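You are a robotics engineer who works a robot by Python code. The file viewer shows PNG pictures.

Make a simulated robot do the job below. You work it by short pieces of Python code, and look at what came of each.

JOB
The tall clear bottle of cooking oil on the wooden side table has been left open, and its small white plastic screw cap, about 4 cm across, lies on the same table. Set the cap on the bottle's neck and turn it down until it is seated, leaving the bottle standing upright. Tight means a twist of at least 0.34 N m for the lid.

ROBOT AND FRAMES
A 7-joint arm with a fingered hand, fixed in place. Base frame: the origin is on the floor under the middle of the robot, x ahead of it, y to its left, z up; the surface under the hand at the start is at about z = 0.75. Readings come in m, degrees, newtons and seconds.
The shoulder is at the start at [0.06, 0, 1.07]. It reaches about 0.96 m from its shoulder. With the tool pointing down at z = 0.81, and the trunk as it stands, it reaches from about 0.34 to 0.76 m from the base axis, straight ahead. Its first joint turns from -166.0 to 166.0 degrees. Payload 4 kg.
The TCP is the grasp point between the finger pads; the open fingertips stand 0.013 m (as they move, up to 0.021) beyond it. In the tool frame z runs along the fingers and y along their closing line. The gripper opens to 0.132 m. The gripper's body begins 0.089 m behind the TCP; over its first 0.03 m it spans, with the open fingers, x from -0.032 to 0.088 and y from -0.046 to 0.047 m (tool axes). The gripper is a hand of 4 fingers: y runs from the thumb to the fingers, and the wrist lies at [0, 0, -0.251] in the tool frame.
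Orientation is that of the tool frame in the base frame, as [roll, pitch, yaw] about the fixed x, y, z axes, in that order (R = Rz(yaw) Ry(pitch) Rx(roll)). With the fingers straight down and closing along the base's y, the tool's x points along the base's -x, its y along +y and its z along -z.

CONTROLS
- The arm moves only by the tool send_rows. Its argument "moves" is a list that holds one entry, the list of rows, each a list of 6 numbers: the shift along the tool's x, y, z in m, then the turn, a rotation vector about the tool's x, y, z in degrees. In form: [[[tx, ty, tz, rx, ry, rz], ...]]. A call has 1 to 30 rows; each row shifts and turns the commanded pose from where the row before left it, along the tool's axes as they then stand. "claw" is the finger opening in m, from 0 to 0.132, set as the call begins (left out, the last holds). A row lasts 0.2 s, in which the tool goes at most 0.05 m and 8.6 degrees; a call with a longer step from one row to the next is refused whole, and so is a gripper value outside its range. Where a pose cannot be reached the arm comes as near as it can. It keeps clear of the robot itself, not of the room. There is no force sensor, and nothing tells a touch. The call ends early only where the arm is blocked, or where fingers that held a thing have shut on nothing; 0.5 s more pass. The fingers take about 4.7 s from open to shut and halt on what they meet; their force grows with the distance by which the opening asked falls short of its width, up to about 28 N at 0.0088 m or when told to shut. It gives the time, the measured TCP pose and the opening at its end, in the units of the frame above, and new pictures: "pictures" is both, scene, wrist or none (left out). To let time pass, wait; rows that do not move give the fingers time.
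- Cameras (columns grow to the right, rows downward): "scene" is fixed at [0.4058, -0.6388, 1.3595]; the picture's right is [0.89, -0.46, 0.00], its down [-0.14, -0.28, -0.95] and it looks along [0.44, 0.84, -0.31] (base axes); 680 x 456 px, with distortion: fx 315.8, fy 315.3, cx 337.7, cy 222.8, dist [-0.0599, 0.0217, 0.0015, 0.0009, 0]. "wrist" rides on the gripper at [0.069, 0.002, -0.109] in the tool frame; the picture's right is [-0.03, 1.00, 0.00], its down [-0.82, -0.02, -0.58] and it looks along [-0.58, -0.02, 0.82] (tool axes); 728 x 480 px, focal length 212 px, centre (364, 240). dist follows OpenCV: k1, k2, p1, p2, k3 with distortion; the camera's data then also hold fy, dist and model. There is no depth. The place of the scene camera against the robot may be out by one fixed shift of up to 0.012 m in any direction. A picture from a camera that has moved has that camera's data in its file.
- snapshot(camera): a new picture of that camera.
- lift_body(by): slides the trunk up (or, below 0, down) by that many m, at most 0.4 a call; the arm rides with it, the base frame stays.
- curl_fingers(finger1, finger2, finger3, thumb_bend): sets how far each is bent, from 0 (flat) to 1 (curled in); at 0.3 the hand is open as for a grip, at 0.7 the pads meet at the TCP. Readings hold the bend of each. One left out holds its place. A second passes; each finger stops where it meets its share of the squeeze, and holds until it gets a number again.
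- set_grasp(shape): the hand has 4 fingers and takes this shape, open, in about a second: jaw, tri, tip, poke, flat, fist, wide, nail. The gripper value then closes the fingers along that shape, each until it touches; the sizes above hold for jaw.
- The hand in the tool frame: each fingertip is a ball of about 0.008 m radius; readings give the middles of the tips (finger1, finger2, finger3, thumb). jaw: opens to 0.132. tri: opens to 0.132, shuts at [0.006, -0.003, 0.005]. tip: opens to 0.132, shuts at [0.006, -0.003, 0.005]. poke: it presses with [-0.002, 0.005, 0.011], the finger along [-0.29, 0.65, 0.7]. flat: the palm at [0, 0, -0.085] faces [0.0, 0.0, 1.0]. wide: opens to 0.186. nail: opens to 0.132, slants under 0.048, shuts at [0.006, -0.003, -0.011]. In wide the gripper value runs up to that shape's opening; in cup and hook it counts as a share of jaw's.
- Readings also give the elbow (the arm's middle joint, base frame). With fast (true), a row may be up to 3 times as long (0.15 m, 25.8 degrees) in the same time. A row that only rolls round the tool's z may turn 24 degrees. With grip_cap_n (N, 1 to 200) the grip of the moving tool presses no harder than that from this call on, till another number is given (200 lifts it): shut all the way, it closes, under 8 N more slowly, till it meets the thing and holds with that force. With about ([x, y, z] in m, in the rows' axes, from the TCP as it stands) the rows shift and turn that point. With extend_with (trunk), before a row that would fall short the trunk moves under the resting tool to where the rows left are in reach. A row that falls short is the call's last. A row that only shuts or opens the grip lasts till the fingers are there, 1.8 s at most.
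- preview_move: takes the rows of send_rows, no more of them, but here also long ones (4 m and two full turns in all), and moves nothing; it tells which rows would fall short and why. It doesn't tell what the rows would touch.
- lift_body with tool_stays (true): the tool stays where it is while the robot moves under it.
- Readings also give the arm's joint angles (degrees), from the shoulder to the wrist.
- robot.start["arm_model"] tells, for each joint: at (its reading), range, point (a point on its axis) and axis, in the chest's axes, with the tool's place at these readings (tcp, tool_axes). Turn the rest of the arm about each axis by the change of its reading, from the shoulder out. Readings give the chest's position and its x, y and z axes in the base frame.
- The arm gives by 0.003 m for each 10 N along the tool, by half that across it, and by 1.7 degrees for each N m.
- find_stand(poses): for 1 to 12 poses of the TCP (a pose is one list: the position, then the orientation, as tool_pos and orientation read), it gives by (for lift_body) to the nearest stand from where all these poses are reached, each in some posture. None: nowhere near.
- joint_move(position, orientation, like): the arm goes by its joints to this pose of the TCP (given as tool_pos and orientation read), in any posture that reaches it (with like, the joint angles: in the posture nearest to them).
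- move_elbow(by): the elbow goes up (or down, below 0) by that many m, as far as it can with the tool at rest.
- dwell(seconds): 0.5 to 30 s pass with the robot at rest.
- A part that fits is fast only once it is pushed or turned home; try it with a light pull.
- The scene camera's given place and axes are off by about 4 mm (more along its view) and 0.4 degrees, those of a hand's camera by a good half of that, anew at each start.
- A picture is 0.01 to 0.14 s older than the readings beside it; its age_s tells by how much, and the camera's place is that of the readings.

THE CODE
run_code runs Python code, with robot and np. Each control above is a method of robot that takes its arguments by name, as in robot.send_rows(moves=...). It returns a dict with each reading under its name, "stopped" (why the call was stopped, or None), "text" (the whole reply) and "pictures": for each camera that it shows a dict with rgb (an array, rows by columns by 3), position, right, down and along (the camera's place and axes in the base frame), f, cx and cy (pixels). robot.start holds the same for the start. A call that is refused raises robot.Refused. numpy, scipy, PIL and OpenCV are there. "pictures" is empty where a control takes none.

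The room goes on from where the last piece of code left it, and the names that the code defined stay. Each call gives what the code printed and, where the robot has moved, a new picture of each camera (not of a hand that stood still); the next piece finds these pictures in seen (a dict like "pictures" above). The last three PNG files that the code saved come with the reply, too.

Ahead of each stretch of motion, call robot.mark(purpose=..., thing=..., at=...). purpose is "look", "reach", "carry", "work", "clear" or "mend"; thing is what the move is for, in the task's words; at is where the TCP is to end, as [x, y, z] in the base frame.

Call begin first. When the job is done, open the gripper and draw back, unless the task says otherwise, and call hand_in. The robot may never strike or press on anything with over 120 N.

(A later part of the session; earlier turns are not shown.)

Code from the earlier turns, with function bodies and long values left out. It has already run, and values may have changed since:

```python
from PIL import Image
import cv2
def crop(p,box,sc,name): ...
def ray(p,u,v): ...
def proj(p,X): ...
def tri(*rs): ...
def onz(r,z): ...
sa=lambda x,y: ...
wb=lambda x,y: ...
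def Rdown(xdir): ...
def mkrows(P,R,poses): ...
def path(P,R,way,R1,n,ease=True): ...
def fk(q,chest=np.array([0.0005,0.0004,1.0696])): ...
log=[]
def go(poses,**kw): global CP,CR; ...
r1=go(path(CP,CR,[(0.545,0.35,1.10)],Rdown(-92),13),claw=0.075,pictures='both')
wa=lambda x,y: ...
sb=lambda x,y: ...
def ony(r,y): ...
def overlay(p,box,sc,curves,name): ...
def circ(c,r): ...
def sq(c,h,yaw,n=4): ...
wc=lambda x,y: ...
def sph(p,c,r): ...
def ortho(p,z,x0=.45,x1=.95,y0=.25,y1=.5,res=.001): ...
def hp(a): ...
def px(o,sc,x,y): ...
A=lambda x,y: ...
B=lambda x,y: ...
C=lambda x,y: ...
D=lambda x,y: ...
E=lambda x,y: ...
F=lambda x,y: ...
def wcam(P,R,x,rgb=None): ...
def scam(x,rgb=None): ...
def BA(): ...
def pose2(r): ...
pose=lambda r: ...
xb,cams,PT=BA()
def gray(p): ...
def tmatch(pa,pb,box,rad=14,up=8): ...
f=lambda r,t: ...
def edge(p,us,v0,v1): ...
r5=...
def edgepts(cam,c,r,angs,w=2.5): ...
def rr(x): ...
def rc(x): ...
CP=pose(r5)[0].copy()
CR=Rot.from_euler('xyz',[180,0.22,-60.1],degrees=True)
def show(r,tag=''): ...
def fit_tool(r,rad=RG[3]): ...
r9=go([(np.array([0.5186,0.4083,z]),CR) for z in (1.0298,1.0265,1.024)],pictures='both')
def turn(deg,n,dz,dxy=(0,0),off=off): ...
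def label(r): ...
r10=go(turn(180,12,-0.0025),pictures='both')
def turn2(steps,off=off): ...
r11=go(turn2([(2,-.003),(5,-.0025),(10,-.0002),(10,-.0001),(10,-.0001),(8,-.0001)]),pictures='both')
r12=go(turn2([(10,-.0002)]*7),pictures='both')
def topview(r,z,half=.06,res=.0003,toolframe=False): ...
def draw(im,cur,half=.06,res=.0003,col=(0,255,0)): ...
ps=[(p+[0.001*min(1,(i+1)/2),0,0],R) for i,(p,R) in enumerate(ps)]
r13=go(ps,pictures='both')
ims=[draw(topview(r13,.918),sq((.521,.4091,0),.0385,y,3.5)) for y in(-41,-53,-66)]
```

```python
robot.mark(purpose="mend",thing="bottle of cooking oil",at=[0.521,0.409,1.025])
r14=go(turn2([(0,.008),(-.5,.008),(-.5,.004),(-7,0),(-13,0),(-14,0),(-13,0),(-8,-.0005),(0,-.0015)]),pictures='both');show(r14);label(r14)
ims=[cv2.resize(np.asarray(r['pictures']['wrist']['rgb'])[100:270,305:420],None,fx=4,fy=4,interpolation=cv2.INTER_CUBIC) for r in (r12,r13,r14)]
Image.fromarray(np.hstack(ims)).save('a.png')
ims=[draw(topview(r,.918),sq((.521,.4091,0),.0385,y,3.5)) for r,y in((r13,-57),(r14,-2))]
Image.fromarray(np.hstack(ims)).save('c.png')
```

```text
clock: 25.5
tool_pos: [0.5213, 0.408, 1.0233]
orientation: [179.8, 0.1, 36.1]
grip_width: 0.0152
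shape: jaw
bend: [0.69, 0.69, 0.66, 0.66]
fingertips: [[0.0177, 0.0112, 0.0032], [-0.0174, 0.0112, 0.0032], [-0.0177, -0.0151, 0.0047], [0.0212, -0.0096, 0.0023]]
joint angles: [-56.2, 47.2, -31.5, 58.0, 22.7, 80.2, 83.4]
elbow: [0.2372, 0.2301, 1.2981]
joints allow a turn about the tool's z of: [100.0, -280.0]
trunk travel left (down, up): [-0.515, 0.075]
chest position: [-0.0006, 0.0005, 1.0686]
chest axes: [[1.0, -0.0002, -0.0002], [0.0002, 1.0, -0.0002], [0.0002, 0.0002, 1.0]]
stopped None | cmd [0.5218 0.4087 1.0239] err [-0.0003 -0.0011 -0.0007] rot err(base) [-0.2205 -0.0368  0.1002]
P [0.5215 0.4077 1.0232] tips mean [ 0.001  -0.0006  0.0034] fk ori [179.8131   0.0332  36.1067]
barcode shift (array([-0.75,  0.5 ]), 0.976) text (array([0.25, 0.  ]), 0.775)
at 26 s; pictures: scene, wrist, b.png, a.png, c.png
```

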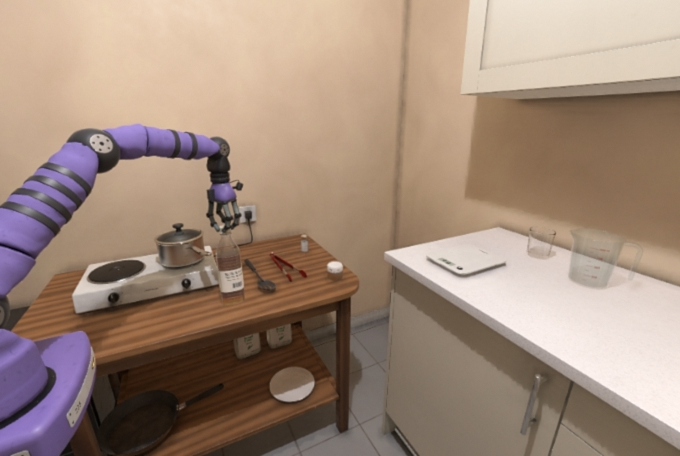

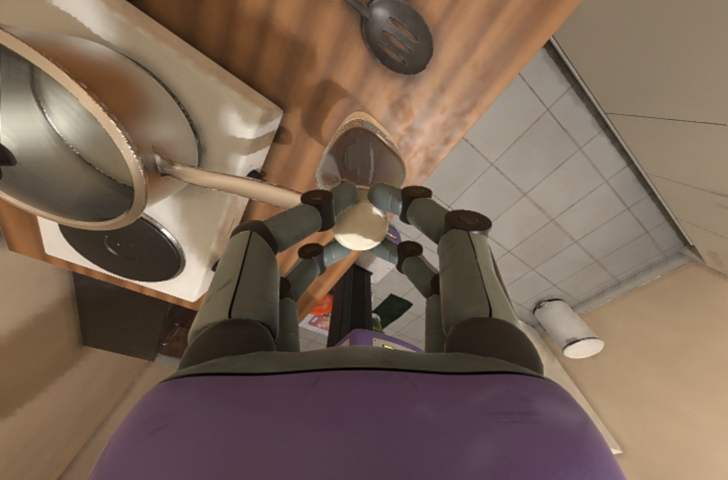

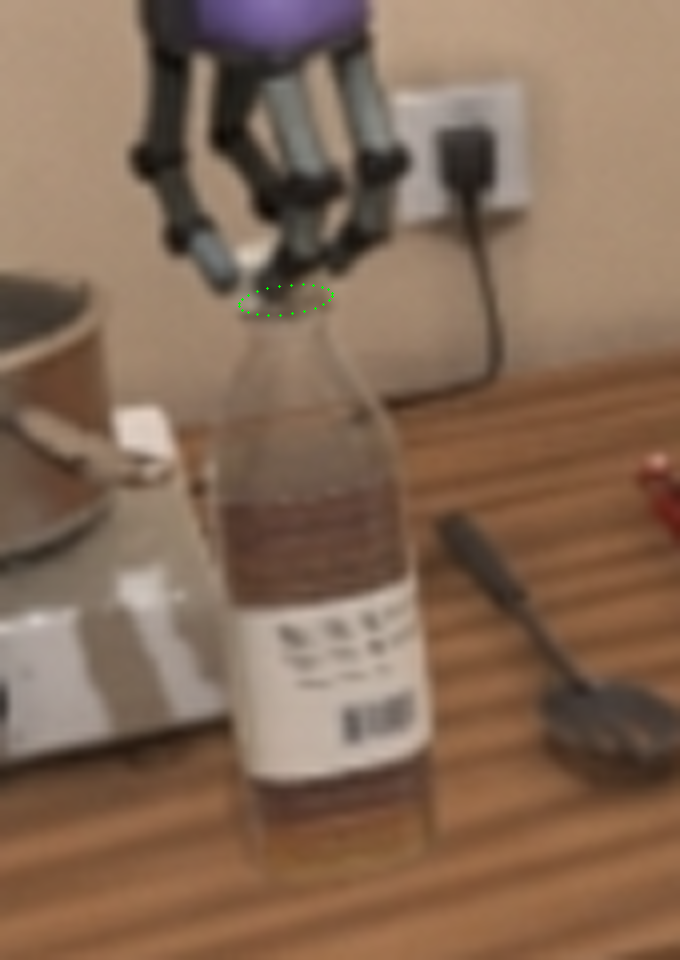

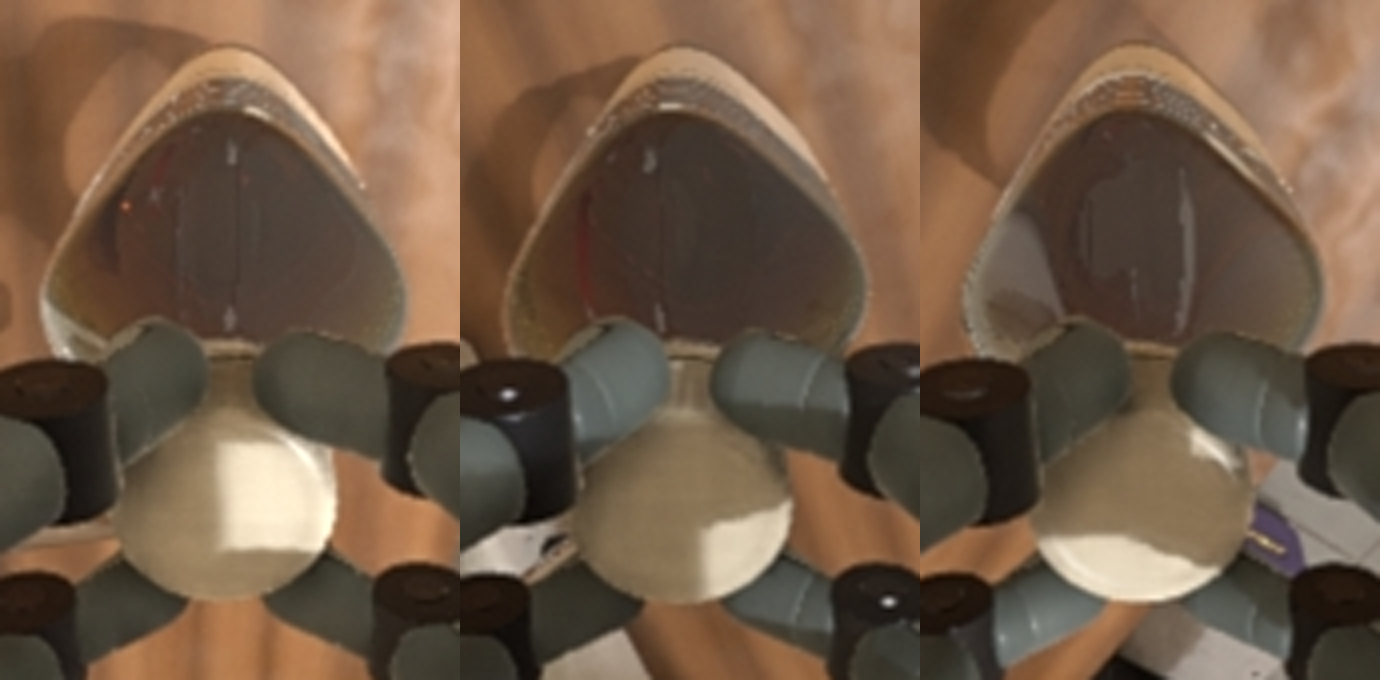

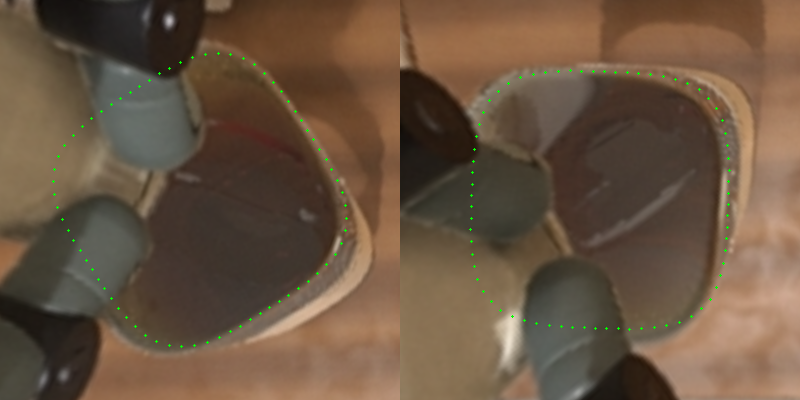

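```python
robot.mark(purpose="clear",thing="white plastic screw cap",at=[0.505,0.396,1.12])
c=CP.copy()
ps=[(c,CR)]+[(c+[0,0,z],CR) for z in(.004,.016,.036)]+[(c+d,CR) for d in([-.004,-.003,.062],[-.011,-.008,.084],[-.017,-.013,.096])]
r15=go(ps,claw=0.06,pictures='both');label(r15)
crop(r15['pictures']['scene'],(170,180,370,330),6,'a.png')
crop(r15['pictures']['wrist'],(290,100,450,260),6,'b.png')
crop(r15['pictures']['scene'],(208,216,244,252),22,'c.png')
```

```text
clock: 28.0
tool_pos: [0.505, 0.3946, 1.1203]
orientation: [179.9, -0.2, 35.9]
grip_width: 0.0607
shape: jaw
bend: [0.51, 0.52, 0.52, 0.52]
fingertips: [[0.0178, 0.039, 0.0055], [-0.0179, 0.0383, 0.0054], [-0.0174, -0.0381, 0.0049], [0.0189, -0.0387, 0.0049]]
joint angles: [-55.4, 41.8, -31.9, 50.5, 20.5, 91.9, 85.3]
elbow: [0.2287, 0.2118, 1.3244]
joints allow a turn about the tool's z of: [100.0, -280.0]
trunk travel left (down, up): [-0.515, 0.075]
chest position: [-0.0005, 0.0005, 1.0685]
chest axes: [[1.0, -0.0002, -0.0003], [0.0002, 1.0, -0.0002], [0.0003, 0.0002, 1.0]]
stopped None | cmd [0.5048 0.3957 1.1199] err [ 0.0004 -0.0019  0.0004] rot err(base) [ 0.0365 -0.2206 -0.1002]
barcode shift (array([-0.625,  0.375]), 0.978) text (array([0., 0.]), 0.83)
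at 28 s; pictures: scene, wrist, a.png, b.png, c.png
```

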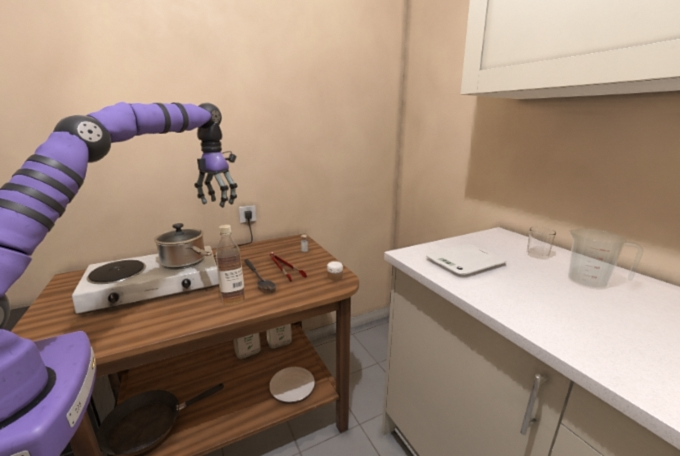

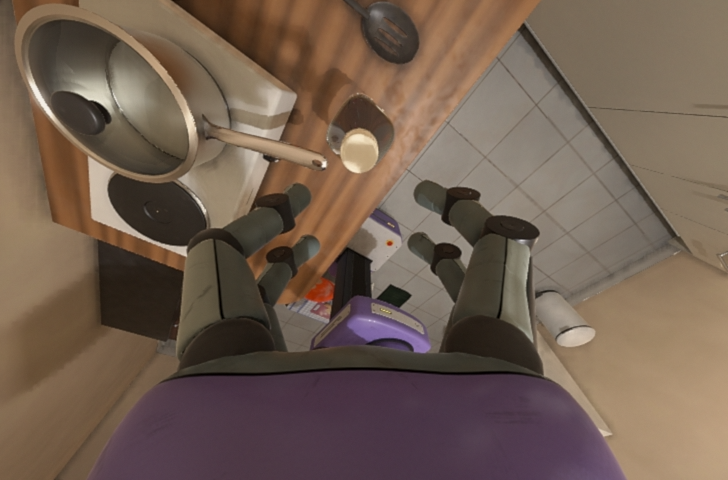

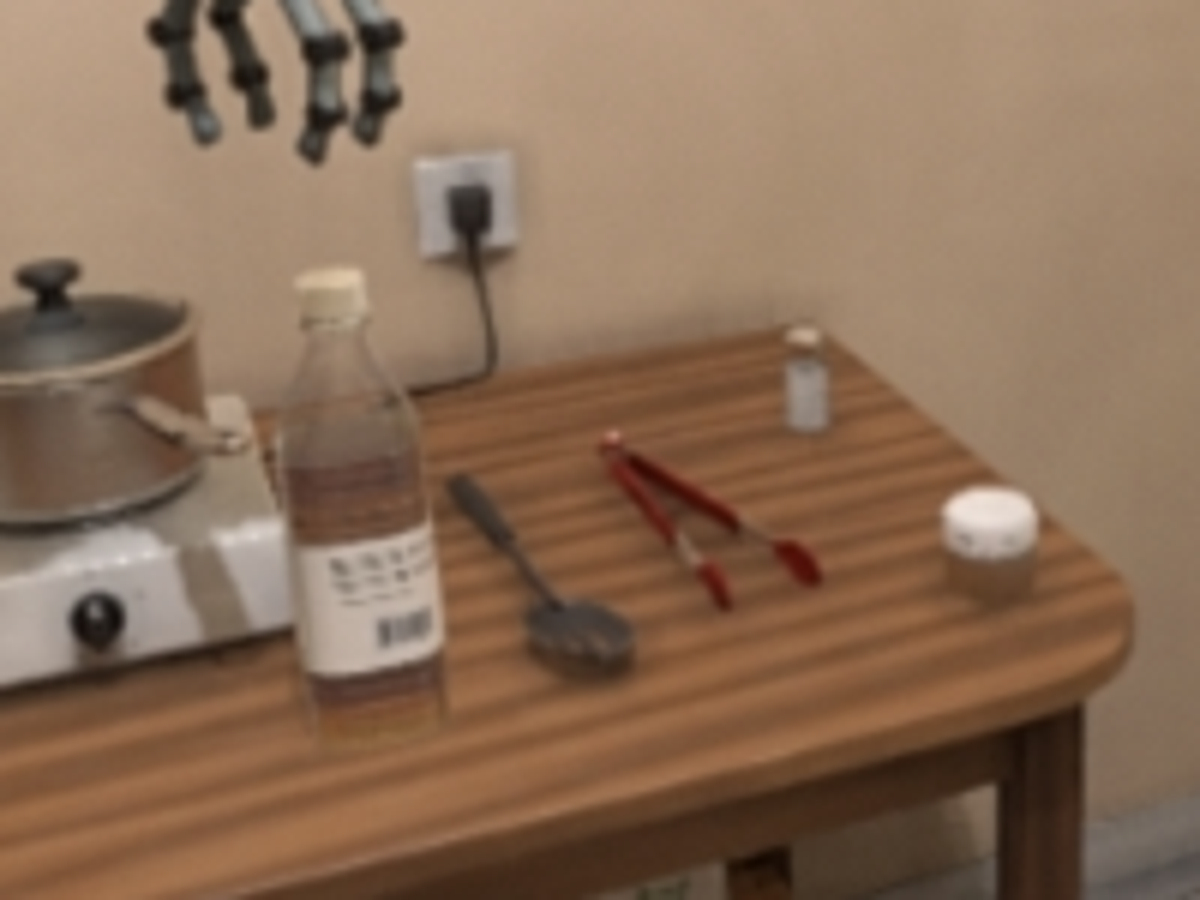

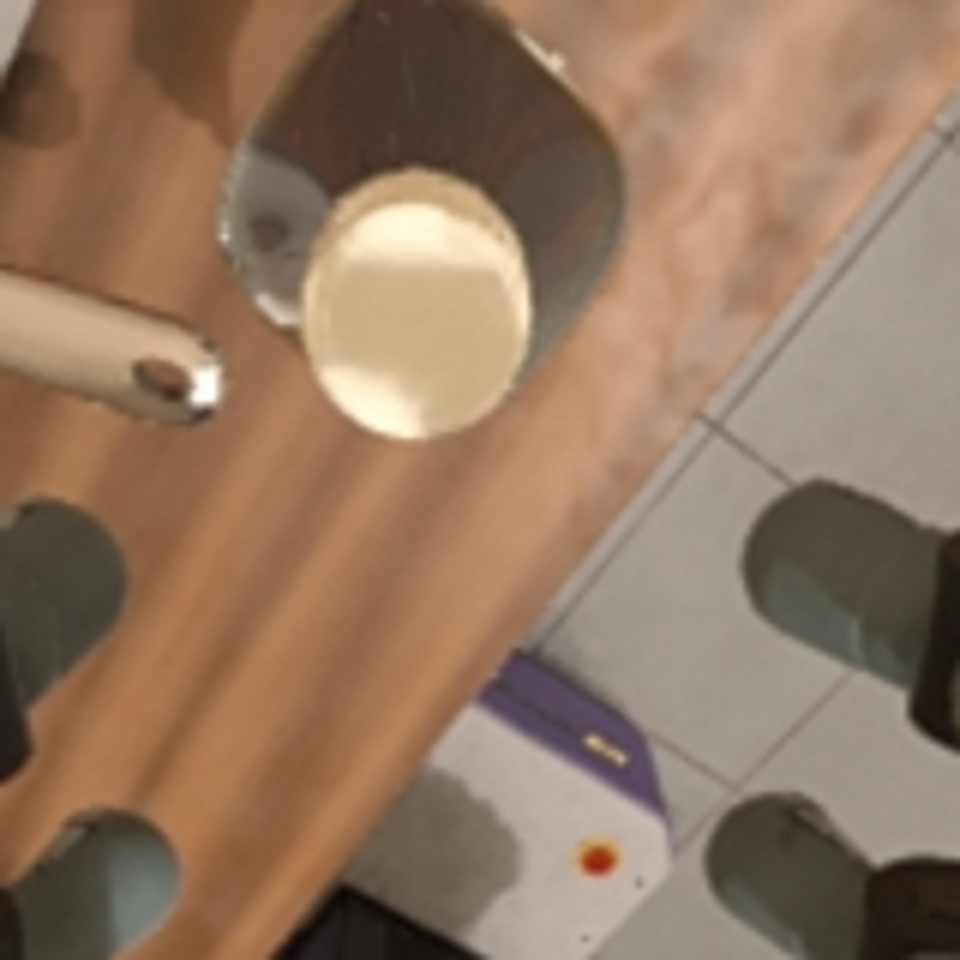

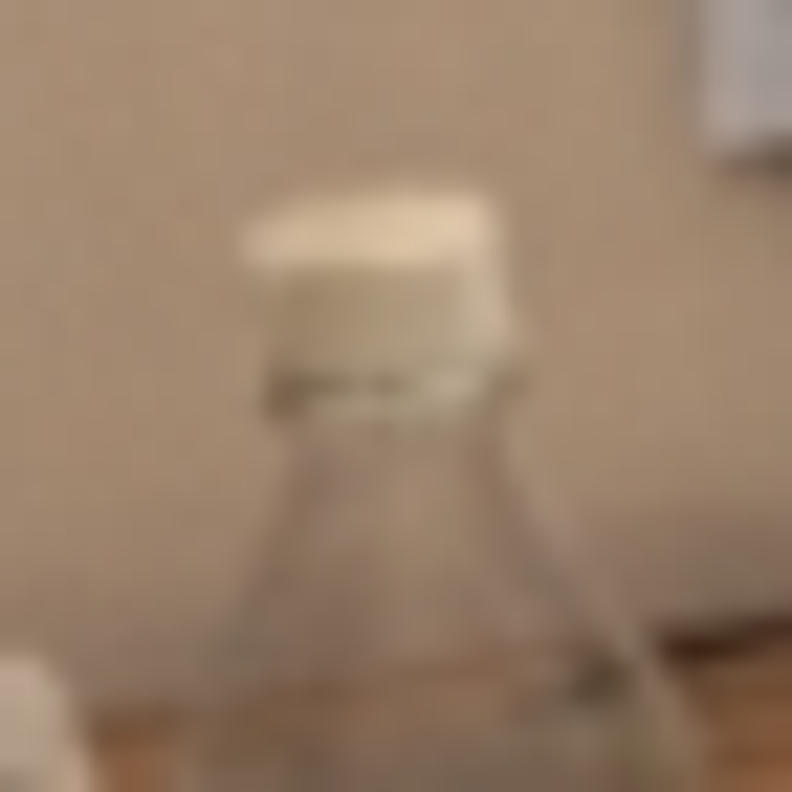

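Request:
hand_in()

```text
Handed in.
```

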